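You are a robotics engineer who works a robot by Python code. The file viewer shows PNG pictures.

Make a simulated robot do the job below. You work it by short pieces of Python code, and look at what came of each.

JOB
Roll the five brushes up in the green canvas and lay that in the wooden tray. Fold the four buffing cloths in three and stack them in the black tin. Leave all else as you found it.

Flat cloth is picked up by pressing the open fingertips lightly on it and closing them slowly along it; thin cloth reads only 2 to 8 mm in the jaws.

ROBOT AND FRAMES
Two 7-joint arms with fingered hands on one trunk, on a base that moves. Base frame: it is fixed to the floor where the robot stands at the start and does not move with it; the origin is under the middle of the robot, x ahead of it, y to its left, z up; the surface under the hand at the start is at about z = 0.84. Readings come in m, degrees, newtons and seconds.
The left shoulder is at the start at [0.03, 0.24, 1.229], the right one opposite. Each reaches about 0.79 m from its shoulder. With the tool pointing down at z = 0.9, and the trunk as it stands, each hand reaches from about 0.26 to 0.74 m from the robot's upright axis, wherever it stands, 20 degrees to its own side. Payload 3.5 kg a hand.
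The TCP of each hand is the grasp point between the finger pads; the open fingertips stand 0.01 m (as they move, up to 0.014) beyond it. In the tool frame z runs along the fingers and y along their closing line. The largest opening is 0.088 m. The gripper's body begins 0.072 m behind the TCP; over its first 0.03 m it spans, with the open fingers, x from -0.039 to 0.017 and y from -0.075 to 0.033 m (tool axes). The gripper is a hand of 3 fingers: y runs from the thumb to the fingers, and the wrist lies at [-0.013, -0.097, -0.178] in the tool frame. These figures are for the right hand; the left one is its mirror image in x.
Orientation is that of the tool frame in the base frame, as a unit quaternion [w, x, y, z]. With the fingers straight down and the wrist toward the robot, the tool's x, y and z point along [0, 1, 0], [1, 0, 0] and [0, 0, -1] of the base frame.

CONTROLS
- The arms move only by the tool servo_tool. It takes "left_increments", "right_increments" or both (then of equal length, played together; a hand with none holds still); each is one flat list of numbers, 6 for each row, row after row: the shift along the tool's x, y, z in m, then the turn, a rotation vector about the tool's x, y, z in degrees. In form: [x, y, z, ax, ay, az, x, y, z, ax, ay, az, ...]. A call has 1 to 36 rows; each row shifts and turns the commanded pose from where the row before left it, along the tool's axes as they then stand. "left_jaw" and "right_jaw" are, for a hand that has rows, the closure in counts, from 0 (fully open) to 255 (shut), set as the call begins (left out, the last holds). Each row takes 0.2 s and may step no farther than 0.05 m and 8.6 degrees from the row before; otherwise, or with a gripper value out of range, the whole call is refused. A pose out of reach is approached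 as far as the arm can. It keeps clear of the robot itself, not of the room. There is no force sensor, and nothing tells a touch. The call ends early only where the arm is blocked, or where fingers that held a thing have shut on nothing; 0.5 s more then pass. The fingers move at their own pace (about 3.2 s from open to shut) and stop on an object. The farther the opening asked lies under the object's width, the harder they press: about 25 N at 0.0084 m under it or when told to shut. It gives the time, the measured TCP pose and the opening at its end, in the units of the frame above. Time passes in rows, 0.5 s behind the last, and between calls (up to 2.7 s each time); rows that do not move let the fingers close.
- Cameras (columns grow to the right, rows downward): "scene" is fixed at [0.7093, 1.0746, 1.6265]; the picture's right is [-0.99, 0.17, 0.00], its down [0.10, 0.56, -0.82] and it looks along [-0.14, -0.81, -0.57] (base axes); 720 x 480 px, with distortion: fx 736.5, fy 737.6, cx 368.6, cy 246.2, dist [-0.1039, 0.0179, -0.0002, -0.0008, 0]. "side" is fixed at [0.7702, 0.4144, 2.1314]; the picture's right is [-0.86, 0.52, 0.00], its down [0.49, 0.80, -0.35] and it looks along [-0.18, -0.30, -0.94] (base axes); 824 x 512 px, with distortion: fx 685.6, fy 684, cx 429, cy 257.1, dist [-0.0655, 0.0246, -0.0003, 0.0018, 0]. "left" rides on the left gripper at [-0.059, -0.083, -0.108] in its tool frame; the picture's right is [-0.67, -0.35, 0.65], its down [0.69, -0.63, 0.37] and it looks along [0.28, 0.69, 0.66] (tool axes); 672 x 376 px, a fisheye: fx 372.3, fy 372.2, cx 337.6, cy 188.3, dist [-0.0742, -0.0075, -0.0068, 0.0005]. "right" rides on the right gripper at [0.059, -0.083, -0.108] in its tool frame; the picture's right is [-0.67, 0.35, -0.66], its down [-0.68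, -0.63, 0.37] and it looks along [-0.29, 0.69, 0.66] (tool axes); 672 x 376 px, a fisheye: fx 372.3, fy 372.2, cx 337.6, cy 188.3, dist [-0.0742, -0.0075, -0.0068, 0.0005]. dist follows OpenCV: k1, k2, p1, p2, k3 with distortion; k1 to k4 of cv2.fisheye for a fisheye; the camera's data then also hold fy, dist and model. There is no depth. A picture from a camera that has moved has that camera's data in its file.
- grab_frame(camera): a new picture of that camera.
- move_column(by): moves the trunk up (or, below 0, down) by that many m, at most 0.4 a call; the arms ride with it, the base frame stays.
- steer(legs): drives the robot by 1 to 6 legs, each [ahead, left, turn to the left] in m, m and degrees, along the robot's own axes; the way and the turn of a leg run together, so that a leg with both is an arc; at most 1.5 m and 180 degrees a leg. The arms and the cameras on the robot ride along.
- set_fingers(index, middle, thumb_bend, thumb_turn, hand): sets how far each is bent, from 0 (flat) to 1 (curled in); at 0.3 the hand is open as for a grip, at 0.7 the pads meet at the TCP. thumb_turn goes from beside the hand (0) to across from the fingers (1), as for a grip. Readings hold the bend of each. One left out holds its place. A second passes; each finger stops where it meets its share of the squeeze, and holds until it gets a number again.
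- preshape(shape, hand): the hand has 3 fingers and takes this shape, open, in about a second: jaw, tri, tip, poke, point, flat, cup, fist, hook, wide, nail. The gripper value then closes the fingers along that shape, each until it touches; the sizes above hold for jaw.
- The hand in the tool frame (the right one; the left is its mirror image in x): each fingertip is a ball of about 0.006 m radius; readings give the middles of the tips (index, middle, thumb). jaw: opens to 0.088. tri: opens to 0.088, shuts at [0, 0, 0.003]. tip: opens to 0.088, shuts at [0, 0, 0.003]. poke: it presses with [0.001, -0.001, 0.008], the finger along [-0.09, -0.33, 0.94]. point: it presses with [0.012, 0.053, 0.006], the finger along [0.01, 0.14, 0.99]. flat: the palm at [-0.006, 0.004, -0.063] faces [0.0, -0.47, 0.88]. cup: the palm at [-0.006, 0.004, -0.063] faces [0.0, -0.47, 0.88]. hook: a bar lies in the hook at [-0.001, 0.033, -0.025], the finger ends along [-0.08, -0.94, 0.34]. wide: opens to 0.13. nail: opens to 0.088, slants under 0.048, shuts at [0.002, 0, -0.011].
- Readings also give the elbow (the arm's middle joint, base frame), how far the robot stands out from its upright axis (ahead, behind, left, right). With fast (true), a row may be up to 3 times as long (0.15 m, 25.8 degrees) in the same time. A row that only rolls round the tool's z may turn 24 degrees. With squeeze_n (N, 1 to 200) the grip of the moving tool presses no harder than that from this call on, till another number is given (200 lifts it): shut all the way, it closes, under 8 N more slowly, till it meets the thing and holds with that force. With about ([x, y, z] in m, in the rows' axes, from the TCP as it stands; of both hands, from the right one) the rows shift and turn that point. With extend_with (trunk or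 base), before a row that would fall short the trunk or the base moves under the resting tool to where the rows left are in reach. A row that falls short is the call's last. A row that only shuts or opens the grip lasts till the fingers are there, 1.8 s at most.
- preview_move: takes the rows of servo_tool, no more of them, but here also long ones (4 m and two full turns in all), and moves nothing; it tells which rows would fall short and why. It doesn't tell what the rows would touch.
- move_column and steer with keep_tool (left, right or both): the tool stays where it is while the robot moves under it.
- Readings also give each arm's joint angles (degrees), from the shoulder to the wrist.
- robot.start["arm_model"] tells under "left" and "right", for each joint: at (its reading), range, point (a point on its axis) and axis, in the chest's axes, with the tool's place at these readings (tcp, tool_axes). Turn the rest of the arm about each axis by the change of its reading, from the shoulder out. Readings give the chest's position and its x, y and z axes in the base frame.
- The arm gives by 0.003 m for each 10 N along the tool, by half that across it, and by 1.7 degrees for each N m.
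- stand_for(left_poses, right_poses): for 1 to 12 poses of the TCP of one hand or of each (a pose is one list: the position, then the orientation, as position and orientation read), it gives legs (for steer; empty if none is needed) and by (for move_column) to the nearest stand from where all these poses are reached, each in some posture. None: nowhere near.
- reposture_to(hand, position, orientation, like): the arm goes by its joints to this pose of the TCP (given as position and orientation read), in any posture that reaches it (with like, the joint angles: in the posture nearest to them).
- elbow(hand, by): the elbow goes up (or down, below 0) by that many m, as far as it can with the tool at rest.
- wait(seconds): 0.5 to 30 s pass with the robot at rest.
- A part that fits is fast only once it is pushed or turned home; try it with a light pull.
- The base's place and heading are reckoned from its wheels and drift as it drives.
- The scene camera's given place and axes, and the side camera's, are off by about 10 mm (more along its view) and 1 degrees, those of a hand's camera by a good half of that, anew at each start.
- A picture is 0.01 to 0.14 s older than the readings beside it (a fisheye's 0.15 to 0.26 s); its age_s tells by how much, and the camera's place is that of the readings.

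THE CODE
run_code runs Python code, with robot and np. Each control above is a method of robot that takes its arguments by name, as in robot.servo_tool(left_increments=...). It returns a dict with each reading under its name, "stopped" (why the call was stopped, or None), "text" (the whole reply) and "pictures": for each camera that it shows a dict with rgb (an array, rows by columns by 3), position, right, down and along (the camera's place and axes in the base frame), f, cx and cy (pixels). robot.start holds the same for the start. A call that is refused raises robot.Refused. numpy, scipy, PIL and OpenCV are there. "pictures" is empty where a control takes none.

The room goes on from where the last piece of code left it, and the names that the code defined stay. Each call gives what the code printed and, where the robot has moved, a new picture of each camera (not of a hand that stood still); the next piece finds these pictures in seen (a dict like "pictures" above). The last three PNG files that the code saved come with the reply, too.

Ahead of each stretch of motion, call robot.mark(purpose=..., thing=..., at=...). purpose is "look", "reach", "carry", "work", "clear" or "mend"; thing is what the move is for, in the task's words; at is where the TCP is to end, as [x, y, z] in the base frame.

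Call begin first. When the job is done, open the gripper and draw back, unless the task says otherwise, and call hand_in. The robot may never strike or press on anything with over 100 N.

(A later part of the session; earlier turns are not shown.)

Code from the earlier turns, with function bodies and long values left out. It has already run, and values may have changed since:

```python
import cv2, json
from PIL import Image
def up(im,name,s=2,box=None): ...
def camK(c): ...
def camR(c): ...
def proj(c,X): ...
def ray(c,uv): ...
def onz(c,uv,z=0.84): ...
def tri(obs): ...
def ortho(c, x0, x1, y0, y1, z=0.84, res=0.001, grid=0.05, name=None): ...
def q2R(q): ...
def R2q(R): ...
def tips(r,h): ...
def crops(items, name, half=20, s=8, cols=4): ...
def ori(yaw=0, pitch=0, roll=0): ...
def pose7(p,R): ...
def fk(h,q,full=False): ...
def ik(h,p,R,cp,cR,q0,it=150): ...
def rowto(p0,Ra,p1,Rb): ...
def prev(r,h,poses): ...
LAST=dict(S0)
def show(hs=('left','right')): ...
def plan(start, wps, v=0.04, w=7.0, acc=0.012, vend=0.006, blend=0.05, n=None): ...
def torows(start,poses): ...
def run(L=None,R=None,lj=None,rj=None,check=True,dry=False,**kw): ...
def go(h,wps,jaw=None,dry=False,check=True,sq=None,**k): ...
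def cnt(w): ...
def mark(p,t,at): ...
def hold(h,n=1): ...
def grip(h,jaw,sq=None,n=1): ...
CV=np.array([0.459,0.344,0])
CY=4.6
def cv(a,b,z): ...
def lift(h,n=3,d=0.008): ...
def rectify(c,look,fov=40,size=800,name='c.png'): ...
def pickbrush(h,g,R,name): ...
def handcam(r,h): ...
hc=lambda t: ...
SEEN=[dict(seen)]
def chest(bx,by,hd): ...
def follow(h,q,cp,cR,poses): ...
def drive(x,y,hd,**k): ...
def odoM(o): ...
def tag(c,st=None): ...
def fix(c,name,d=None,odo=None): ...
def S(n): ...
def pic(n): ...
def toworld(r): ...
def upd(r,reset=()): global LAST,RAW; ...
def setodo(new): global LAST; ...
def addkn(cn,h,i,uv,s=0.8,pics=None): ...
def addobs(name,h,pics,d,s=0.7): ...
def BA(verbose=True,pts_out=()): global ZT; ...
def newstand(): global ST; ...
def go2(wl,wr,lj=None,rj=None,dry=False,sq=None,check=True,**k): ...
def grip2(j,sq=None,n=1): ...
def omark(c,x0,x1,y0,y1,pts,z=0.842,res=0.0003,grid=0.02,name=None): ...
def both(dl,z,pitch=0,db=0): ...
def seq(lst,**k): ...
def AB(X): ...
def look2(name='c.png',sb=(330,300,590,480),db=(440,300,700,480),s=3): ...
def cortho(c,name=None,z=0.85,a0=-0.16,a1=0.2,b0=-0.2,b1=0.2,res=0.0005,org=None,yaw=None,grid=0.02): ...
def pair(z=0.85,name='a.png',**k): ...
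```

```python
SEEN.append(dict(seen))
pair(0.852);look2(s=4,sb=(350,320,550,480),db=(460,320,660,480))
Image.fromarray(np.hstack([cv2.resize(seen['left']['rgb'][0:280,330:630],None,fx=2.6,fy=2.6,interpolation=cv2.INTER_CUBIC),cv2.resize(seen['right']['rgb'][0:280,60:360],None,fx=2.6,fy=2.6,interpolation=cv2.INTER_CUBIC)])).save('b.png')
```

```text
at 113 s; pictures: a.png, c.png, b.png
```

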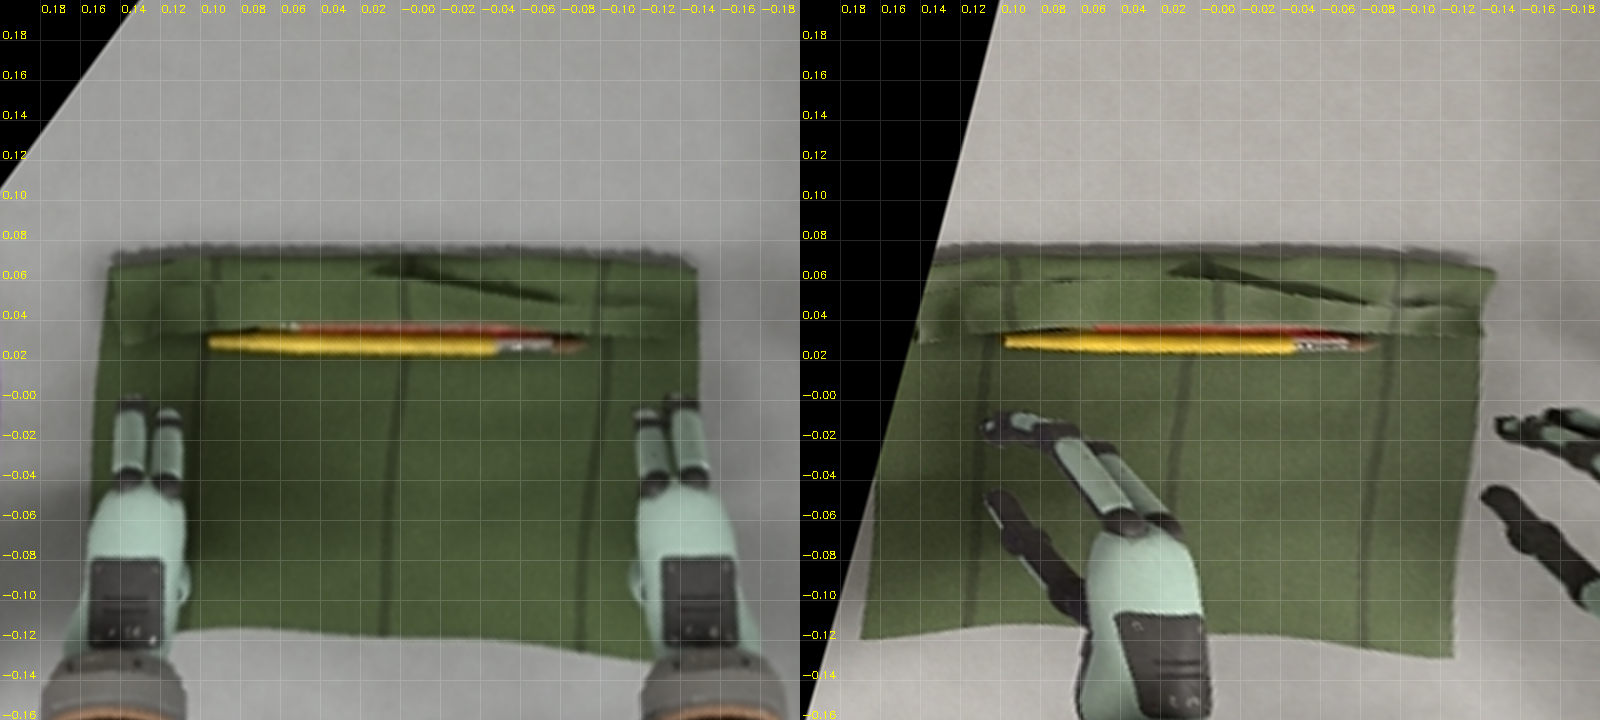

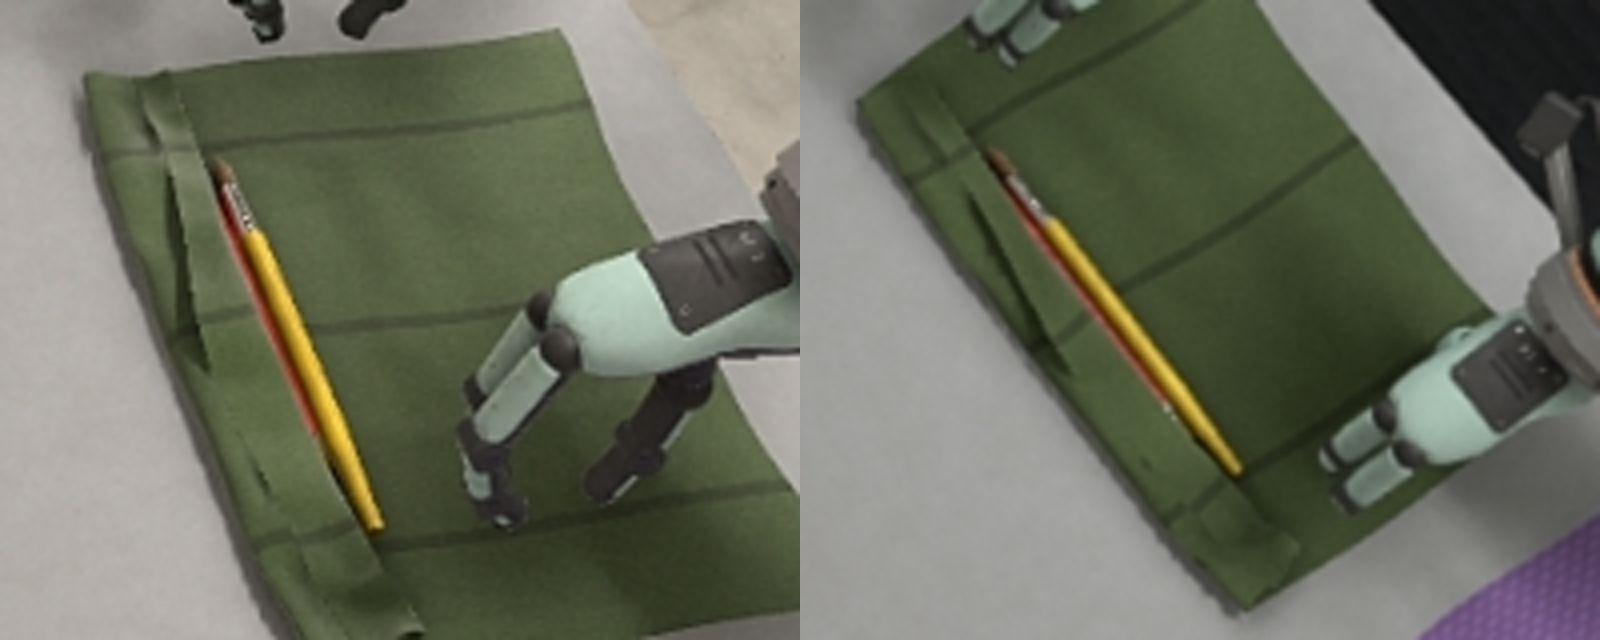

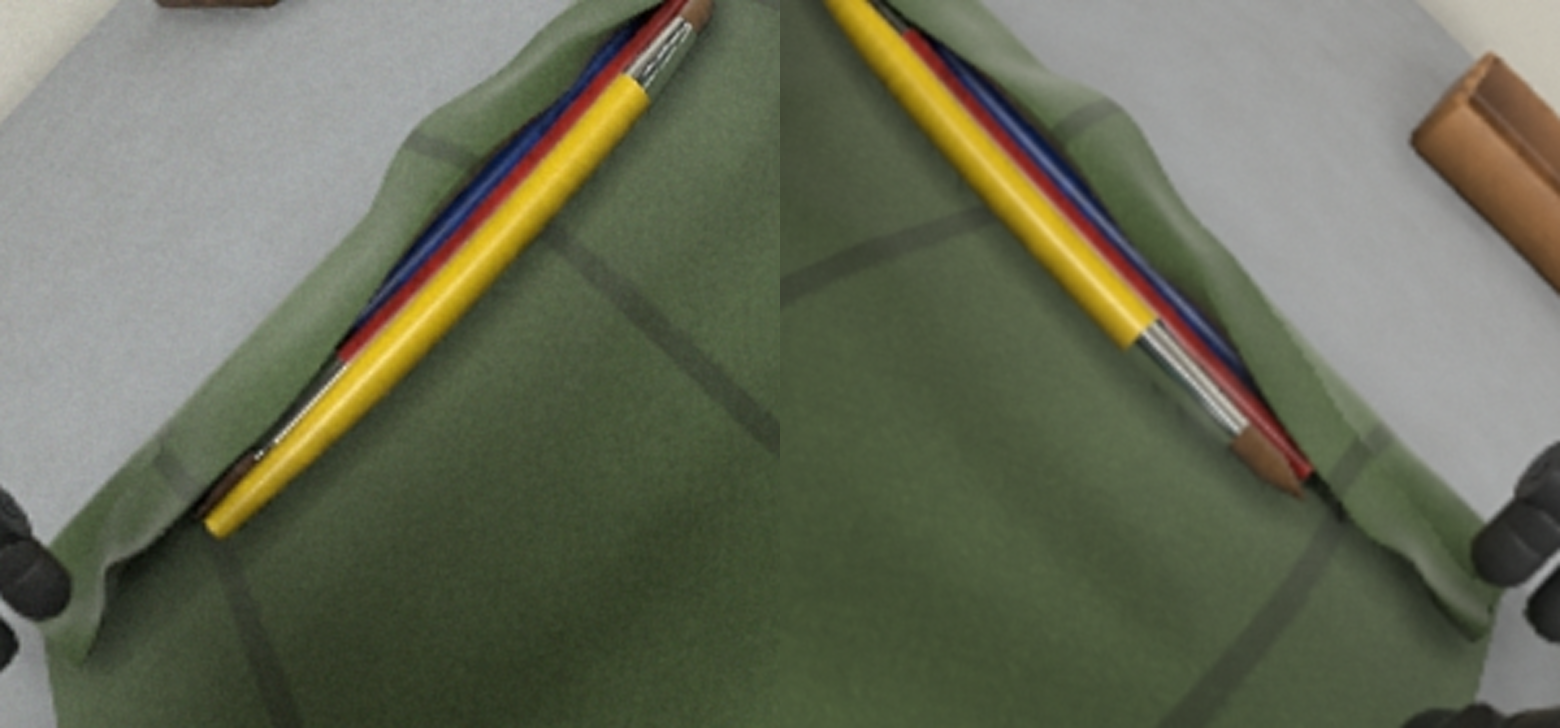

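```python
c=cortho(S('side'),z=0.842,name='a.png',a0=-0.16,a1=-0.06,res=0.0003)
def two(a,bl,br,z,pitch=0,ar=None):
    return (cv(a,bl,z),ori(CY,pitch)),(cv(a if ar is None else ar,br,z),ori(CY,pitch))
def seq2(lst,**k):
    w=[two(*a) for a in lst];return go2([x[0] for x in w],[x[1] for x in w],**k)
seq2([(-0.095,0.118,-0.112,0.882,3,-0.10),(-0.113,0.118,-0.112,0.866,0,-0.122)],lj=cnt(0.018),rj=cnt(0.018),v=0.02,acc=0.008,vend=0.004);show()
```

```text
t 115.5 stopped None base [-0.0286, 0.3035, 4.46] chest [-0.0389, 0.3023, 1.2307]
left [0.3364 0.4521 0.8658] err [-0.4705 -0.4574 -0.2   ] ang 0.2 w 0.0158 bend [0.61, 0.62, 0.63, 1.0] q [21.4, 34.1, -48.2, 125.0, 38.4, -108.6, 96.6] elb [0.088, 0.696, 0.988]
   tips [[0.3517, 0.4485, 0.8618], [0.3506, 0.4625, 0.8619], [0.3214, 0.4512, 0.8632]]
right [0.3463 0.2214 0.8655] err [-0.0853 -1.1865 -0.5   ] ang 0.2 w 0.0168 bend [0.62, 0.63, 0.62, 1.0] q [7.9, 16.9, -35.1, 124.7, 27.4, -108.5, 74.8] elb [0.073, -0.0, 0.939]
   tips [[0.361, 0.2272, 0.8608], [0.362, 0.2133, 0.8626], [0.3294, 0.221, 0.8618]]
at 115 s; pictures: scene, right, left, side, a.png
```

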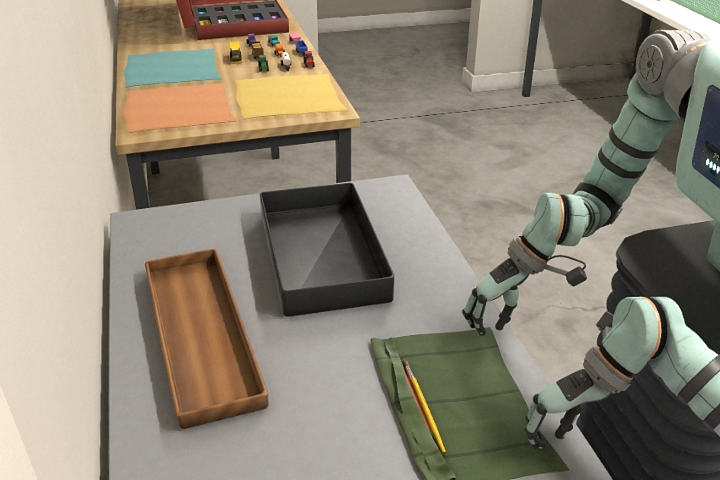

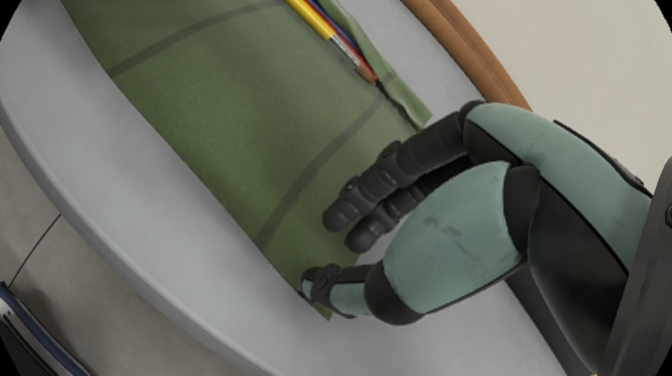

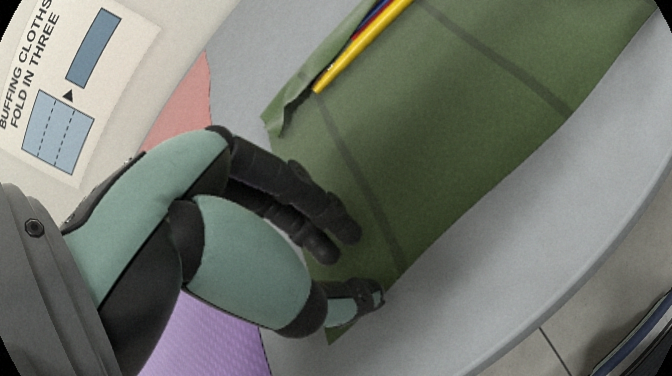

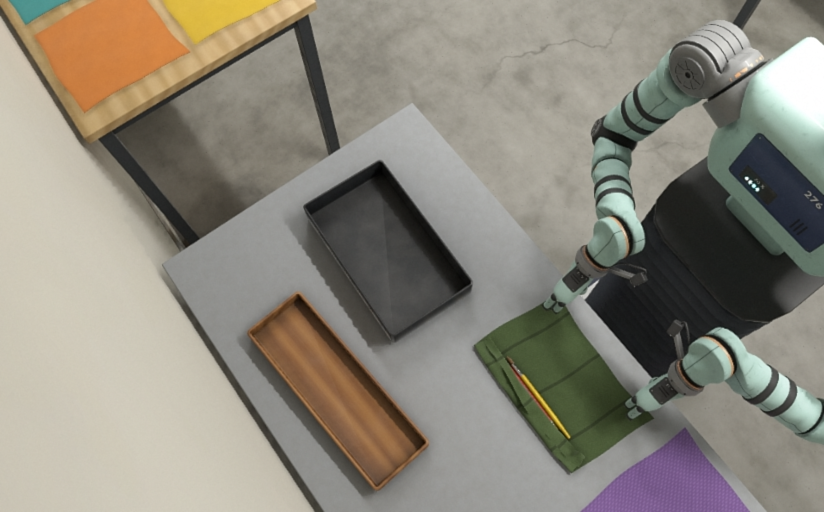

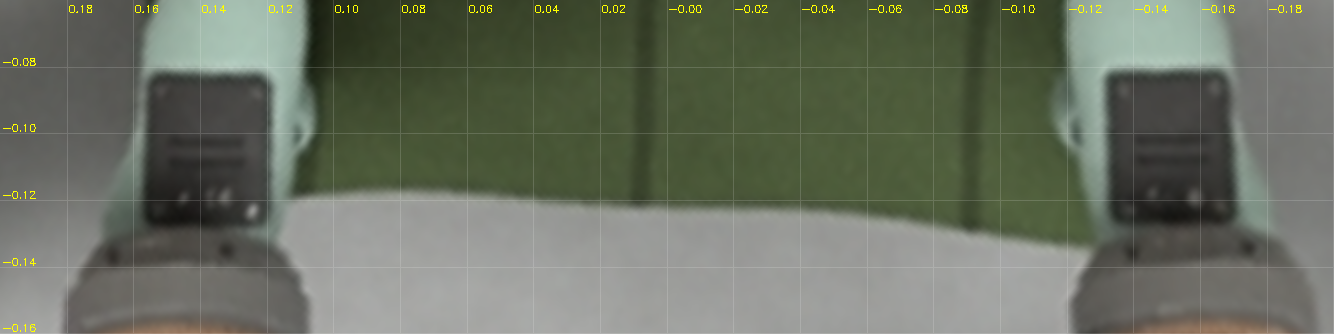

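```python
SEEN.append(dict(seen))
def landing(name='a.png',z=0.842,r=0.07):
    ims=[]
    for h in ['left','right']:
        p=LAST[h+'_position'];ims.append(omark(S(h),p[0]-r,p[0]+r,p[1]-r,p[1]+r,tips(LAST,h),z=z,res=r/300,grid=0.01 if r<0.05 else 0.02)[:600,:600])
    Image.fromarray(np.hstack(ims)).save(name)
landing()
```

```text
at 115 s; pictures: a.png
```

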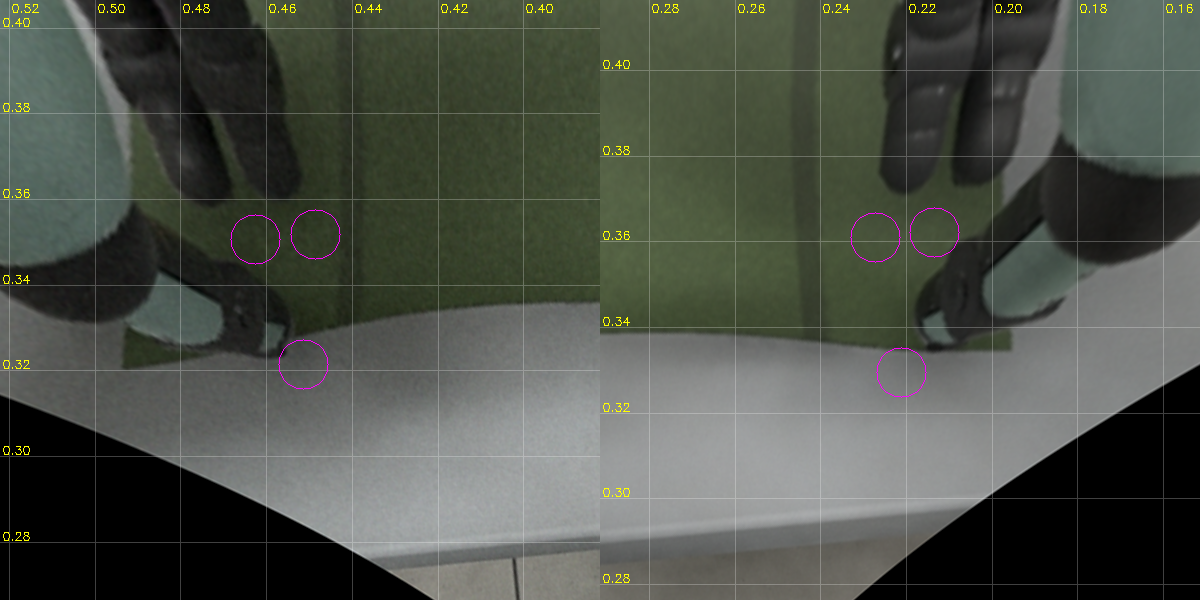

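```python
seq2([(-0.114,0.119,-0.111,0.8503,0,-0.1255)],v=0.008,acc=0.004,vend=0.002);show()
mark('work','green canvas',cv(0.148,-0.111,0.86))
grip2(255,18);show()
```

```text
t 116.6 stopped None base [-0.0286, 0.3035, 4.46] chest [-0.0391, 0.3021, 1.2306]
left [0.3352 0.4535 0.8507] err [-0.5935  0.026   0.4   ] ang 0.2 w 0.0158 bend [0.62, 0.62, 0.63, 1.0] q [20.7, 34.7, -49.6, 123.2, 35.5, -104.7, 95.9] elb [0.084, 0.698, 0.988]
   tips [[0.3505, 0.4499, 0.8467], [0.3494, 0.4639, 0.8468], [0.3202, 0.4526, 0.8481]]
right [0.343  0.222  0.8504] err [ 0.1837 -1.2926  0.1   ] ang 0.3 w 0.0168 bend [0.62, 0.63, 0.62, 1.0] q [7.5, 18.7, -37.3, 123.1, 25.3, -104.9, 75.9] elb [0.071, -0.009, 0.941]
   tips [[0.3568, 0.2276, 0.8466], [0.3587, 0.2139, 0.8475], [0.3261, 0.2217, 0.8467]]
t 118.3 stopped None base [-0.0286, 0.3035, 4.46] chest [-0.0389, 0.3023, 1.2305]
left [0.335  0.4532 0.8504] err [-0.7935 -0.274   0.1   ] ang 0.2 w 0.0 bend [0.71, 0.72, 0.7, 1.0] q [20.7, 34.6, -49.7, 123.2, 35.5, -104.8, 95.9] elb [0.084, 0.698, 0.987]
   tips [[0.3352, 0.4475, 0.8475], [0.3337, 0.4622, 0.8466], [0.3358, 0.4545, 0.8484]]
right [0.3431 0.222  0.8499] err [ 0.2837 -1.2926 -0.4   ] ang 0.2 w 0.0 bend [0.71, 0.72, 0.7, 1.0] q [7.5, 18.7, -37.2, 123.1, 25.3, -104.9, 75.9] elb [0.071, -0.009, 0.941]
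   tips [[0.342, 0.2264, 0.8466], [0.3453, 0.2158, 0.8468], [0.3433, 0.2213, 0.8476]]
at 118 s; pictures: scene, right, left, side
```

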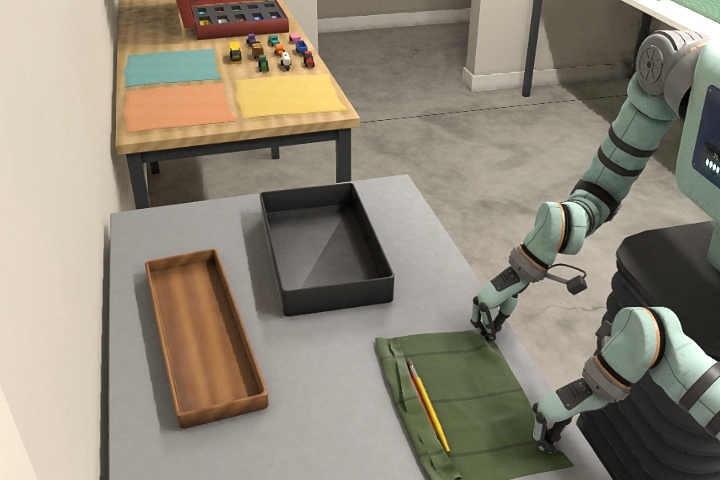

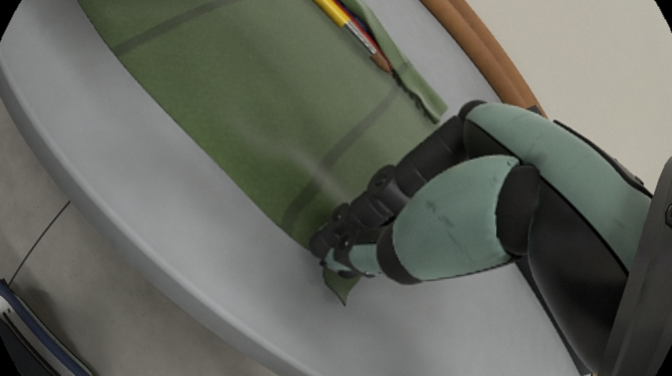

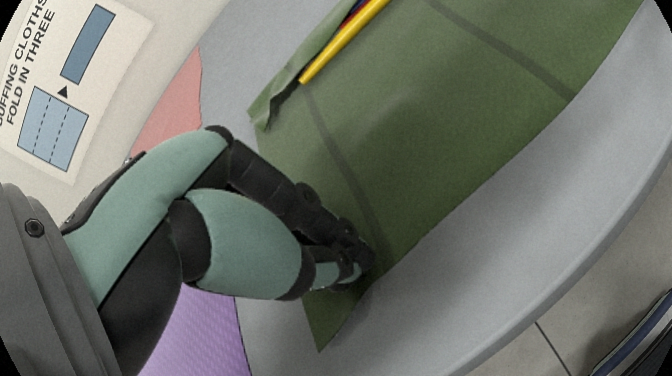

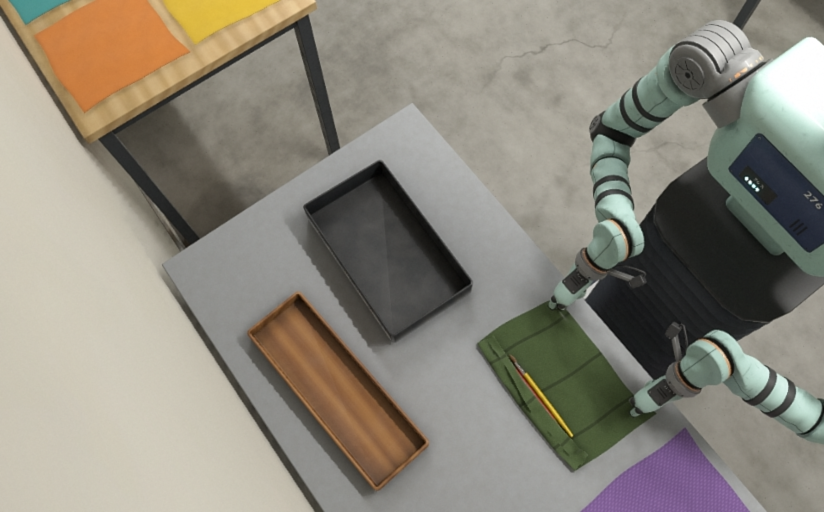

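```python
SEEN.append(dict(seen))
seq2([(-0.113,0.119,-0.111,0.868,0,-0.1245),(-0.104,0.119,-0.111,0.89,0,-0.115)],v=0.012,acc=0.005,vend=0.004,blend=0.015);show()
```

```text
t 119.8 stopped None base [-0.0286, 0.3035, 4.46] chest [-0.0388, 0.3024, 1.2306]
left [0.3447 0.454  0.8906] err [-1.0613 -0.286   0.6   ] ang 0.2 w 0.0 bend [0.7, 0.71, 0.7, 1.0] q [23.3, 33.5, -45.0, 126.9, 44.0, -113.8, 97.2] elb [0.099, 0.693, 0.991]
   tips [[0.3484, 0.4496, 0.8865], [0.3449, 0.4642, 0.8879], [0.3421, 0.4548, 0.8895]]
right [0.3528 0.223  0.8903] err [-0.4825 -1.1447  0.3   ] ang 0.2 w 0.0 bend [0.7, 0.71, 0.7, 1.0] q [9.7, 14.0, -32.3, 126.8, 31.2, -115.3, 74.6] elb [0.082, 0.015, 0.938]
   tips [[0.3543, 0.2291, 0.8875], [0.3551, 0.2134, 0.8877], [0.35, 0.2211, 0.8879]]
at 120 s; pictures: scene, right, left, side
```

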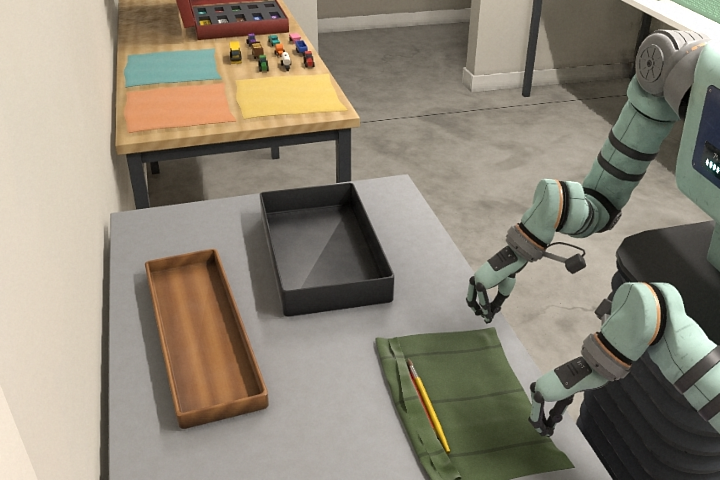

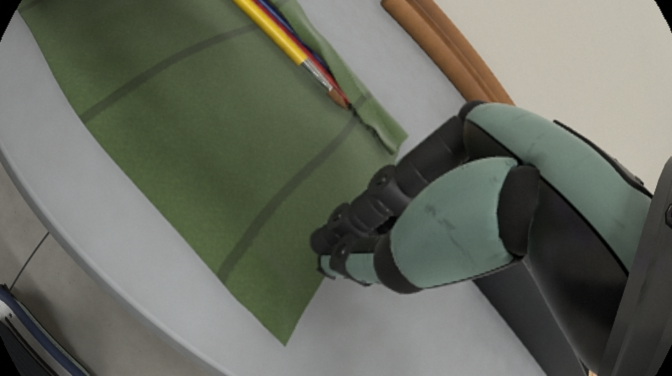

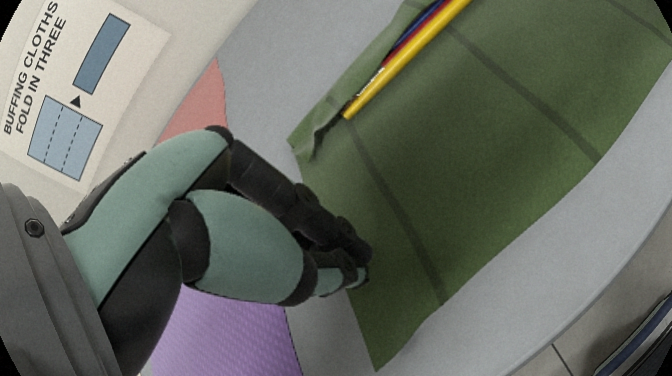

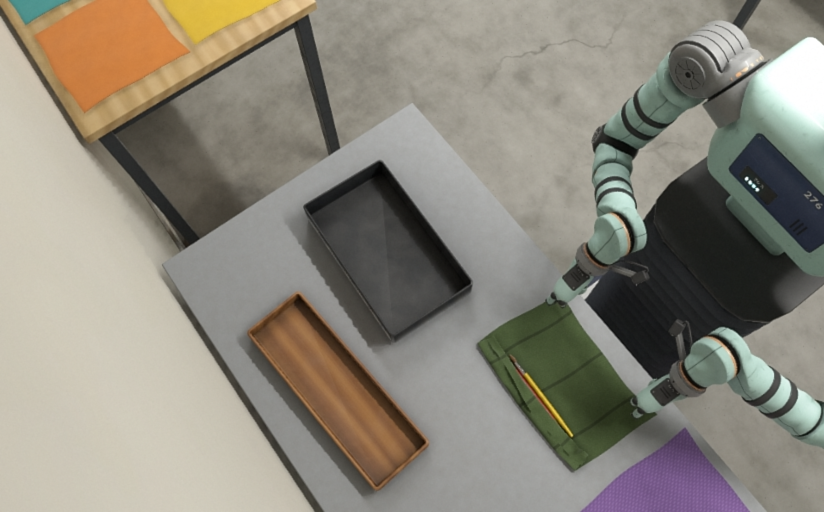

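```python
SEEN.append(dict(seen))
eL_=AB(onz(S('left'),[(376,371),(400,347),(420,326),(444,302)],0.842));eR_=AB(onz(S('right'),[(286,346),(260,319),(240,299),(219,277)],0.842));print(eL_,eR_)
aL=np.interp(0.119,eL_[::-1,1],eL_[::-1,0]);aR=np.interp(-0.111,eR_[:,1],eR_[:,0]);print(aL,aR)
mark('mend','green canvas',cv(aR+0.022,-0.111,0.85))
aL+=0.0225;aR+=0.0225
seq2([(aL,0.119,-0.111,0.872,0,aR),(aL,0.119,-0.111,0.864,0,aR)],lj=cnt(0.026),rj=cnt(0.026),v=0.005,acc=0.004,vend=0.003);show()
Q={h:pic(h) for h in ['left','right']}
def landing(name='a.png',z=0.842,r=0.07):
    ims=[]
    for h in ['left','right']:
        p=LAST[h+'_position'];ims.append(omark(pic(h),p[0]-r,p[0]+r,p[1]-r,p[1]+r,tips(LAST,h),z=z,res=r/300,grid=0.01 if r<0.05 else 0.02)[:600,:600])
    Image.fromarray(np.hstack(ims)).save(name)
landing()
```

```text
[[-0.1348  0.1584  0.842 ]
 [-0.1309  0.1396  0.842 ]
 [-0.1279  0.1247  0.842 ]
 [-0.1254  0.1079  0.842 ]] [[-0.1417 -0.1368  0.842 ]
 [-0.1382 -0.1183  0.842 ]
 [-0.1363 -0.105   0.842 ]
 [-0.1345 -0.0912  0.842 ]]
-0.12705178571428571 -0.13715714285714287
t 121.5 stopped None base [-0.0286, 0.3035, 4.46] chest [-0.0389, 0.3024, 1.2311]
left [0.3448 0.4544 0.8642] err [-0.4113  0.1583  0.2   ] ang 0.2 w 0.0241 bend [0.58, 0.59, 0.59, 1.0] q [22.2, 34.2, -47.8, 123.4, 38.5, -106.9, 95.6] elb [0.092, 0.696, 0.99]
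   tips [[0.3638, 0.4515, 0.8603], [0.3636, 0.4645, 0.8608], [0.3262, 0.4527, 0.8611]]
right [0.3537 0.2234 0.8641] err [ 0.0757 -0.7722  0.1   ] ang 0.2 w 0.0233 bend [0.58, 0.58, 0.59, 1.0] q [9.4, 17.2, -35.2, 123.2, 27.9, -107.9, 75.3] elb [0.081, -0.001, 0.941]
   tips [[0.3722, 0.2305, 0.8598], [0.374, 0.2158, 0.8597], [0.3337, 0.2208, 0.8612]]
at 121 s; pictures: scene, right, left, side, a.png
```

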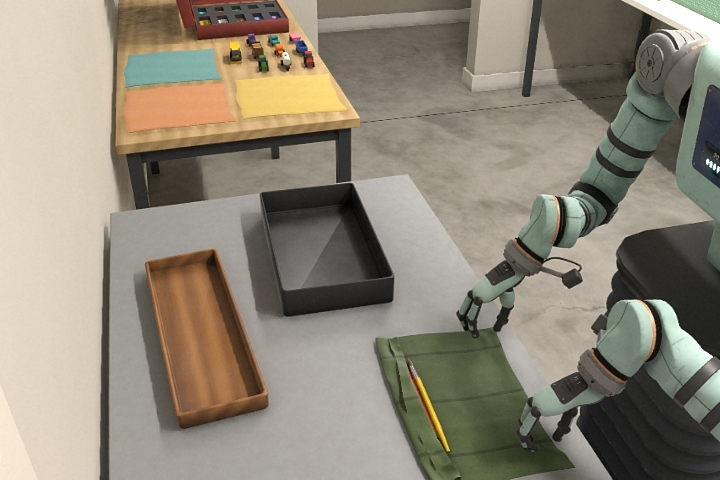

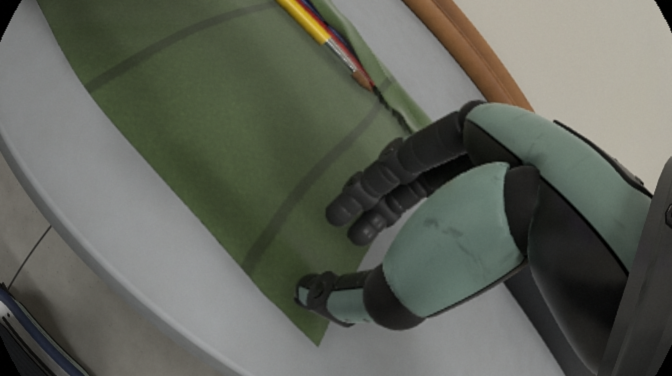

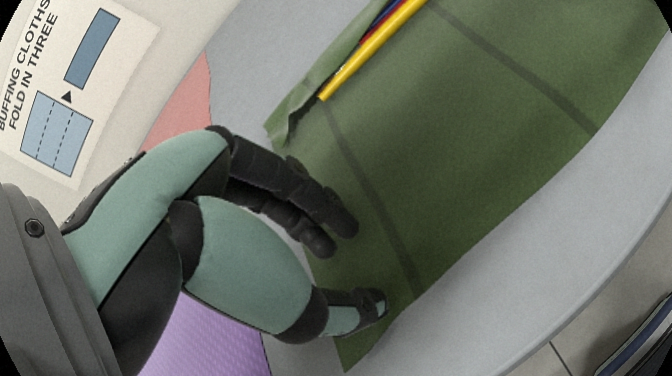

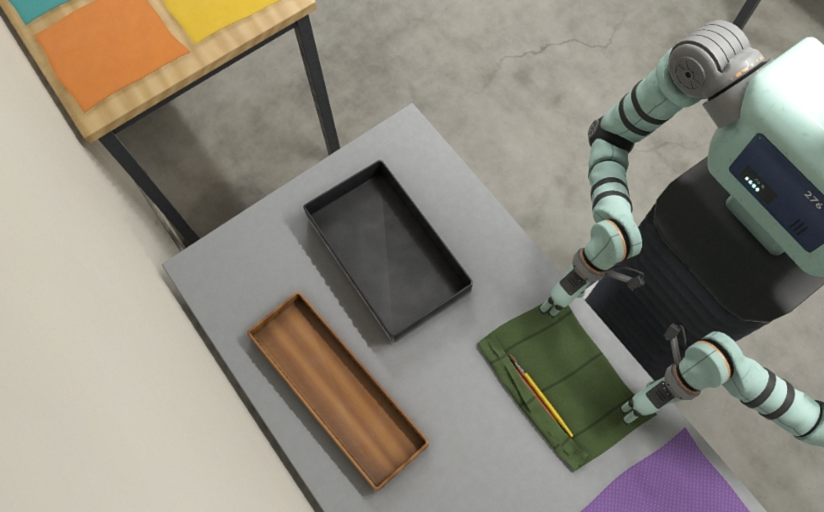

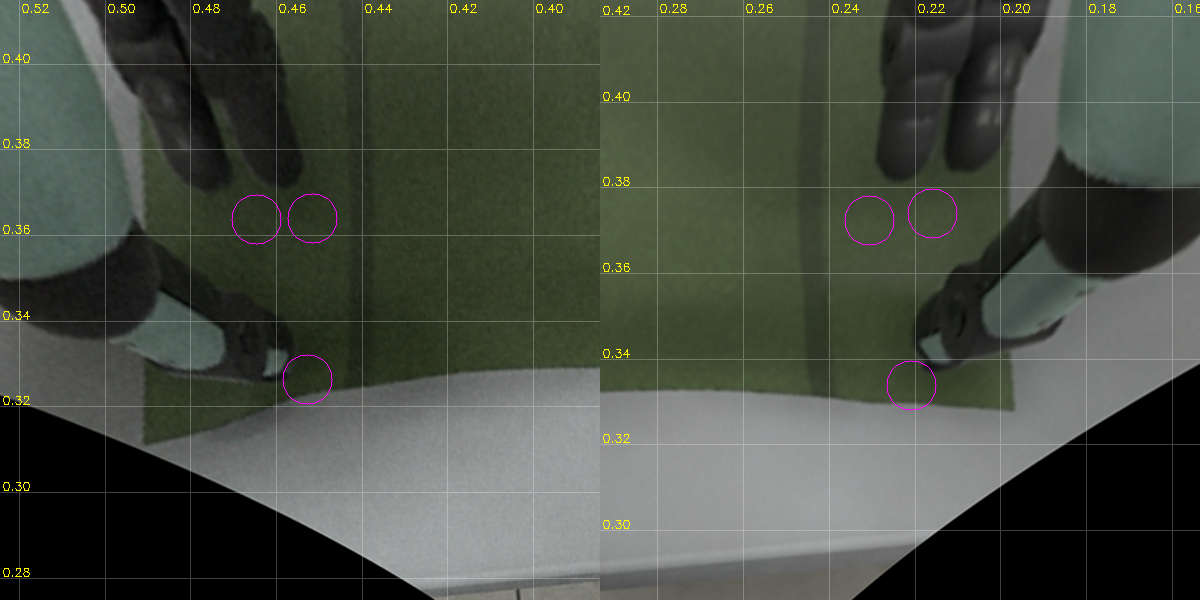

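```python
seq2([(aL,0.119,-0.111,0.8498,1,aR)],v=0.008,acc=0.004,vend=0.002);show()
mark('work','green canvas',cv(0.14,-0.111,0.86))
grip2(255,18);show()
seq2([(aL+0.001,0.119,-0.111,0.868,1,aR+0.001),(aL+0.010,0.119,-0.111,0.89,0,aR+0.010)],v=0.012,acc=0.005,vend=0.004,blend=0.015);show()
```

```text
t 122.7 stopped None base [-0.0286, 0.3035, 4.46] chest [-0.0394, 0.3022, 1.2311]
left [0.3441 0.4539 0.8509] err [-1.1113 -0.3417  1.1   ] ang 0.3 w 0.0241 bend [0.58, 0.59, 0.59, 1.0] q [21.5, 34.4, -49.6, 121.8, 34.5, -103.4, 95.2] elb [0.088, 0.697, 0.989]
   tips [[0.3632, 0.451, 0.8473], [0.3629, 0.464, 0.8478], [0.3256, 0.4523, 0.8475]]
right [0.3537 0.2231 0.8506] err [ 0.0757 -1.0722  0.8   ] ang 0.3 w 0.0235 bend [0.58, 0.58, 0.59, 1.0] q [8.9, 18.5, -36.9, 121.4, 24.9, -103.7, 75.4] elb [0.078, -0.007, 0.942]
   tips [[0.3709, 0.2292, 0.8466], [0.374, 0.2154, 0.8465], [0.3338, 0.2205, 0.8474]]
t 124.4 stopped None base [-0.0286, 0.3035, 4.46] chest [-0.04, 0.3022, 1.2311]
left [0.3442 0.4536 0.8512] err [-1.0113 -0.6417  1.4   ] ang 0.2 w 0.0 bend [0.71, 0.72, 0.7, 1.0] q [21.6, 34.4, -49.6, 121.7, 34.5, -103.3, 95.1] elb [0.088, 0.697, 0.989]
   tips [[0.3455, 0.4475, 0.8477], [0.3423, 0.464, 0.8475], [0.3404, 0.4539, 0.8483]]
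right [0.3533 0.2236 0.8508] err [-0.3243 -0.5722  1.    ] ang 0.3 w 0.0 bend [0.7, 0.71, 0.7, 1.0] q [8.9, 18.5, -36.9, 121.4, 24.9, -103.7, 75.4] elb [0.079, -0.007, 0.942]
   tips [[0.3553, 0.228, 0.8474], [0.3558, 0.2146, 0.8473], [0.3476, 0.2239, 0.8483]]
t 125.8 stopped None base [-0.0286, 0.3035, 4.46] chest [-0.0385, 0.3025, 1.2308]
left [0.3541 0.454  0.8894] err [-1.0791 -1.0437 -0.6   ] ang 0.4 w 0.0 bend [0.7, 0.72, 0.7, 1.0] q [24.4, 33.1, -44.4, 124.9, 44.7, -112.7, 96.1] elb [0.105, 0.691, 0.993]
   tips [[0.3551, 0.448, 0.8867], [0.3532, 0.4644, 0.8868], [0.3513, 0.4553, 0.8859]]
right [0.3636 0.2247 0.8893] err [ 0.0079 -0.2842 -0.7   ] ang 0.3 w 0.0 bend [0.7, 0.71, 0.7, 1.0] q [11.2, 13.9, -31.7, 124.7, 31.5, -114.1, 74.1] elb [0.09, 0.016, 0.939]
   tips [[0.3656, 0.2291, 0.8859], [0.3651, 0.2155, 0.8858], [0.3589, 0.2236, 0.886]]
at 126 s; pictures: scene, right, left, side
```

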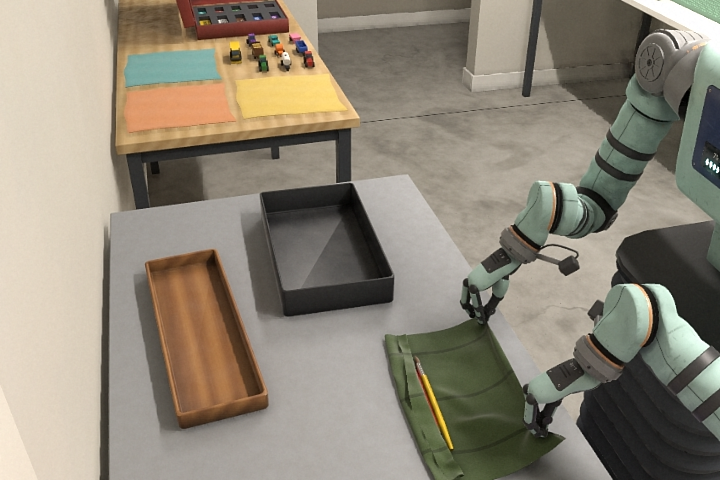

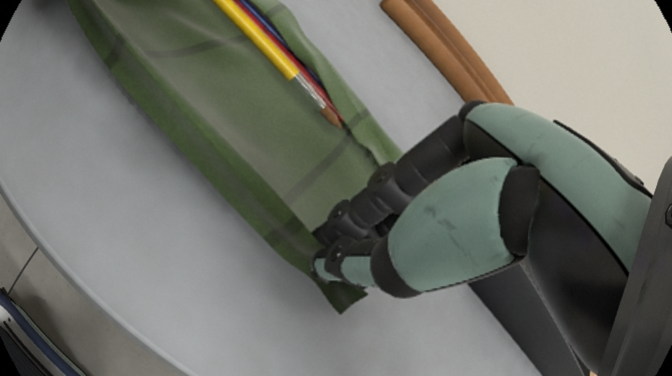

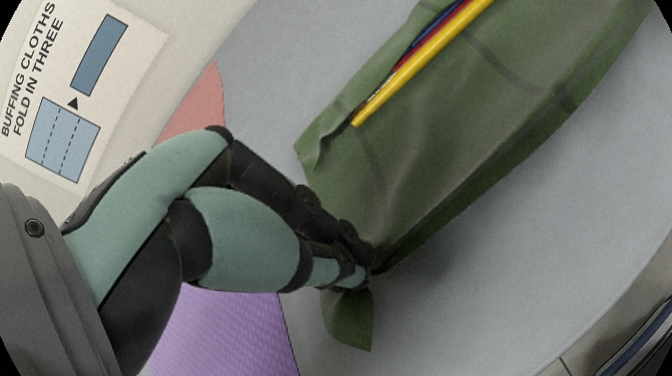

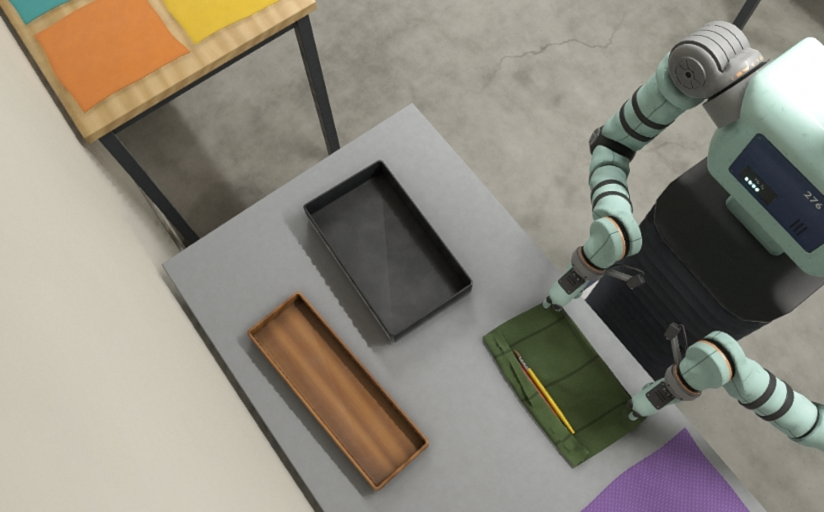

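```python
SEEN.append(dict(seen))
pair(0.848)
print(AB(onz(S('left'),[(354,123)],0.847)),AB(onz(S('right'),[(342,127)],0.847)),AB(np.array([LAST['left_position'],LAST['right_position']])))
```

```text
[[0.0169 0.0909 0.847 ]] [[ 0.0104 -0.0985  0.847 ]] [[-0.0957  0.118   0.8894]
 [-0.1047 -0.1113  0.8893]]
at 126 s; pictures: a.png
```

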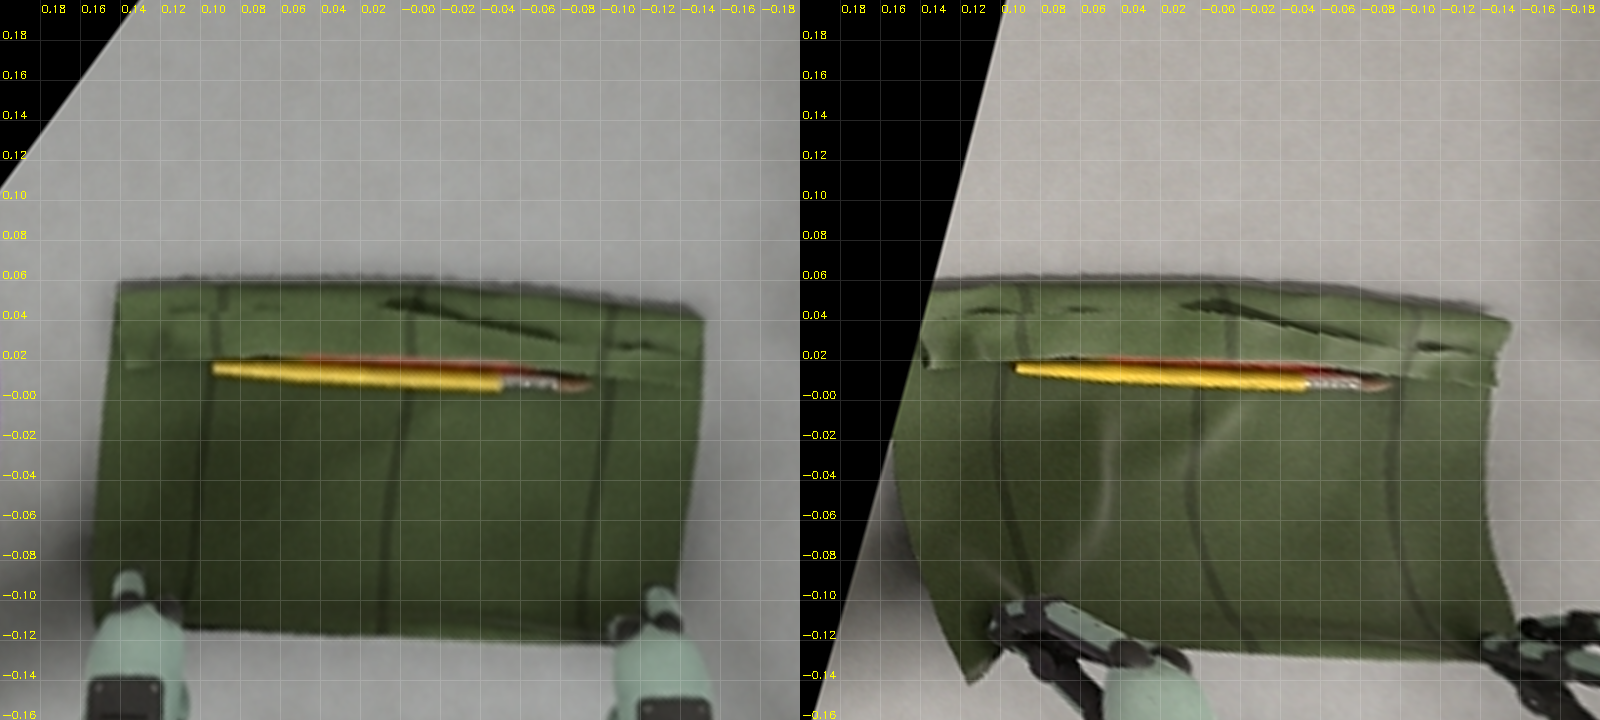

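```python
pts=[(-0.075,0.925,-3,0.1),(-0.025,0.955,-8,0.3),(0.04,0.957,-13,0.55),(0.095,0.92,-18,0.8),(0.116,0.88,-20,0.95),(0.122,0.861,-20,1)]
lst=[(a,0.119-0.010*f,-0.111-0.014*f,z,p,a-0.009) for a,z,p,f in pts]
seq2(lst,v=0.022,acc=0.006,vend=0.003,blend=0.03);show()
```

```text
t 130.4 stopped None base [-0.0286, 0.3035, 4.46] chest [-0.036, 0.3023, 1.2306]
left [0.5723 0.4603 0.8608] err [ 0.4647 -2.0832 -0.2   ] ang 0.2 w 0.0 bend [0.7, 0.72, 0.7, 1.0] q [62.3, 13.1, -34.8, 41.2, 59.6, -85.7, 53.3] elb [0.266, 0.562, 1.098]
   tips [[0.5723, 0.4543, 0.8581], [0.5706, 0.4707, 0.8583], [0.5692, 0.4612, 0.8587]]
right [0.5821 0.2289 0.8604] err [ 0.4291  0.4849 -0.6   ] ang 0.4 w 0.0 bend [0.7, 0.71, 0.7, 1.0] q [57.4, 11.0, -23.2, 46.7, 51.7, -91.5, 51.6] elb [0.29, 0.09, 1.076]
   tips [[0.582, 0.2344, 0.8563], [0.5833, 0.2208, 0.8564], [0.5771, 0.2289, 0.8593]]
at 130 s; pictures: scene, right, left, side
```

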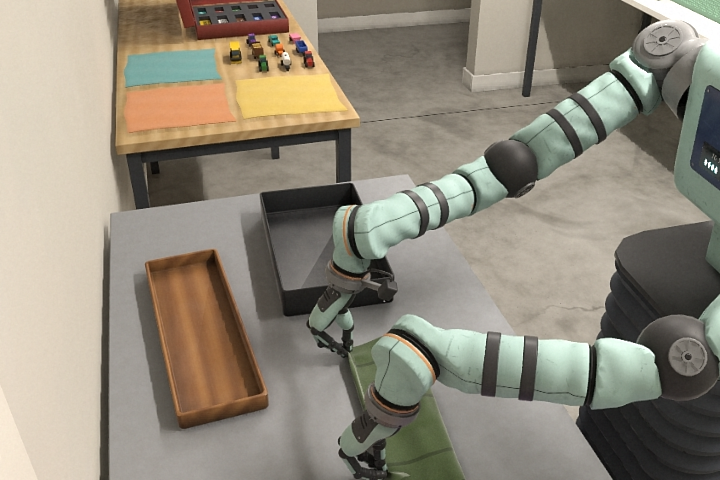

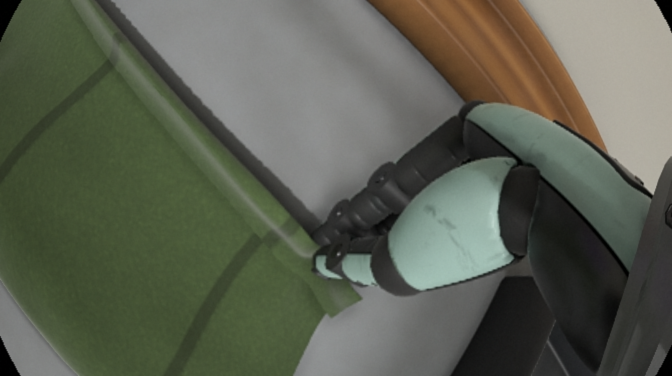

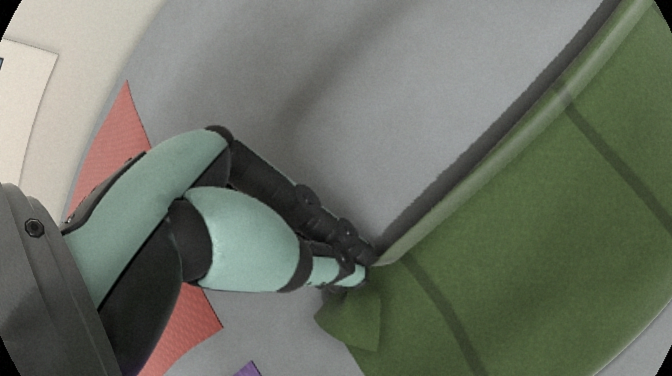

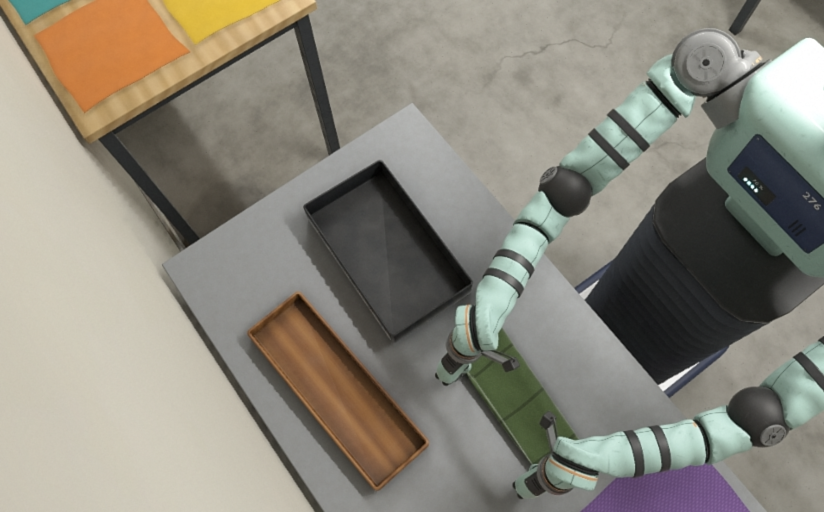

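```python
SEEN.append(dict(seen))
print(AB(onz(S('side'),[(505,332),(575,436)],0.848)))
seq2([(0.120,0.109,-0.125,0.856,-20,0.111)],v=0.005,acc=0.004,vend=0.003)
mark('clear','green canvas',cv(0.04,-0.11,0.92))
grip2(cnt(0.03),18)
seq2([(0.121,0.109,-0.125,0.885,-17,0.112),(0.07,0.105,-0.12,0.925,-5,0.061),(0.035,0.10,-0.11,0.925,0,0.028)],v=0.025,acc=0.008,vend=0.004,blend=0.025);show()
```

```text
[[-0.0004 -0.1329  0.848 ]
 [ 0.0177  0.0998  0.848 ]]
t 135.0 stopped None base [-0.0286, 0.3035, 4.46] chest [-0.0377, 0.3023, 1.2309]
left [0.4853 0.4464 0.925 ] err [-0.5374 -0.0749  0.    ] ang 0.2 w 0.0294 bend [0.55, 0.56, 0.56, 1.0] q [41.0, 25.5, -37.1, 100.1, 48.9, -104.4, 82.4] elb [0.189, 0.647, 1.026]
   tips [[0.5062, 0.4435, 0.9207], [0.5058, 0.4574, 0.9214], [0.4631, 0.445, 0.9235]]
right [0.4952 0.2356 0.9249] err [-0.5317 -0.9999 -0.1   ] ang 0.3 w 0.0309 bend [0.56, 0.57, 0.55, 1.0] q [34.3, 16.5, -26.6, 101.5, 42.5, -108.0, 72.2] elb [0.209, 0.028, 0.993]
   tips [[0.5159, 0.2419, 0.9205], [0.517, 0.2288, 0.9226], [0.4736, 0.2339, 0.9229]]
at 135 s; pictures: scene, right, left, side
```

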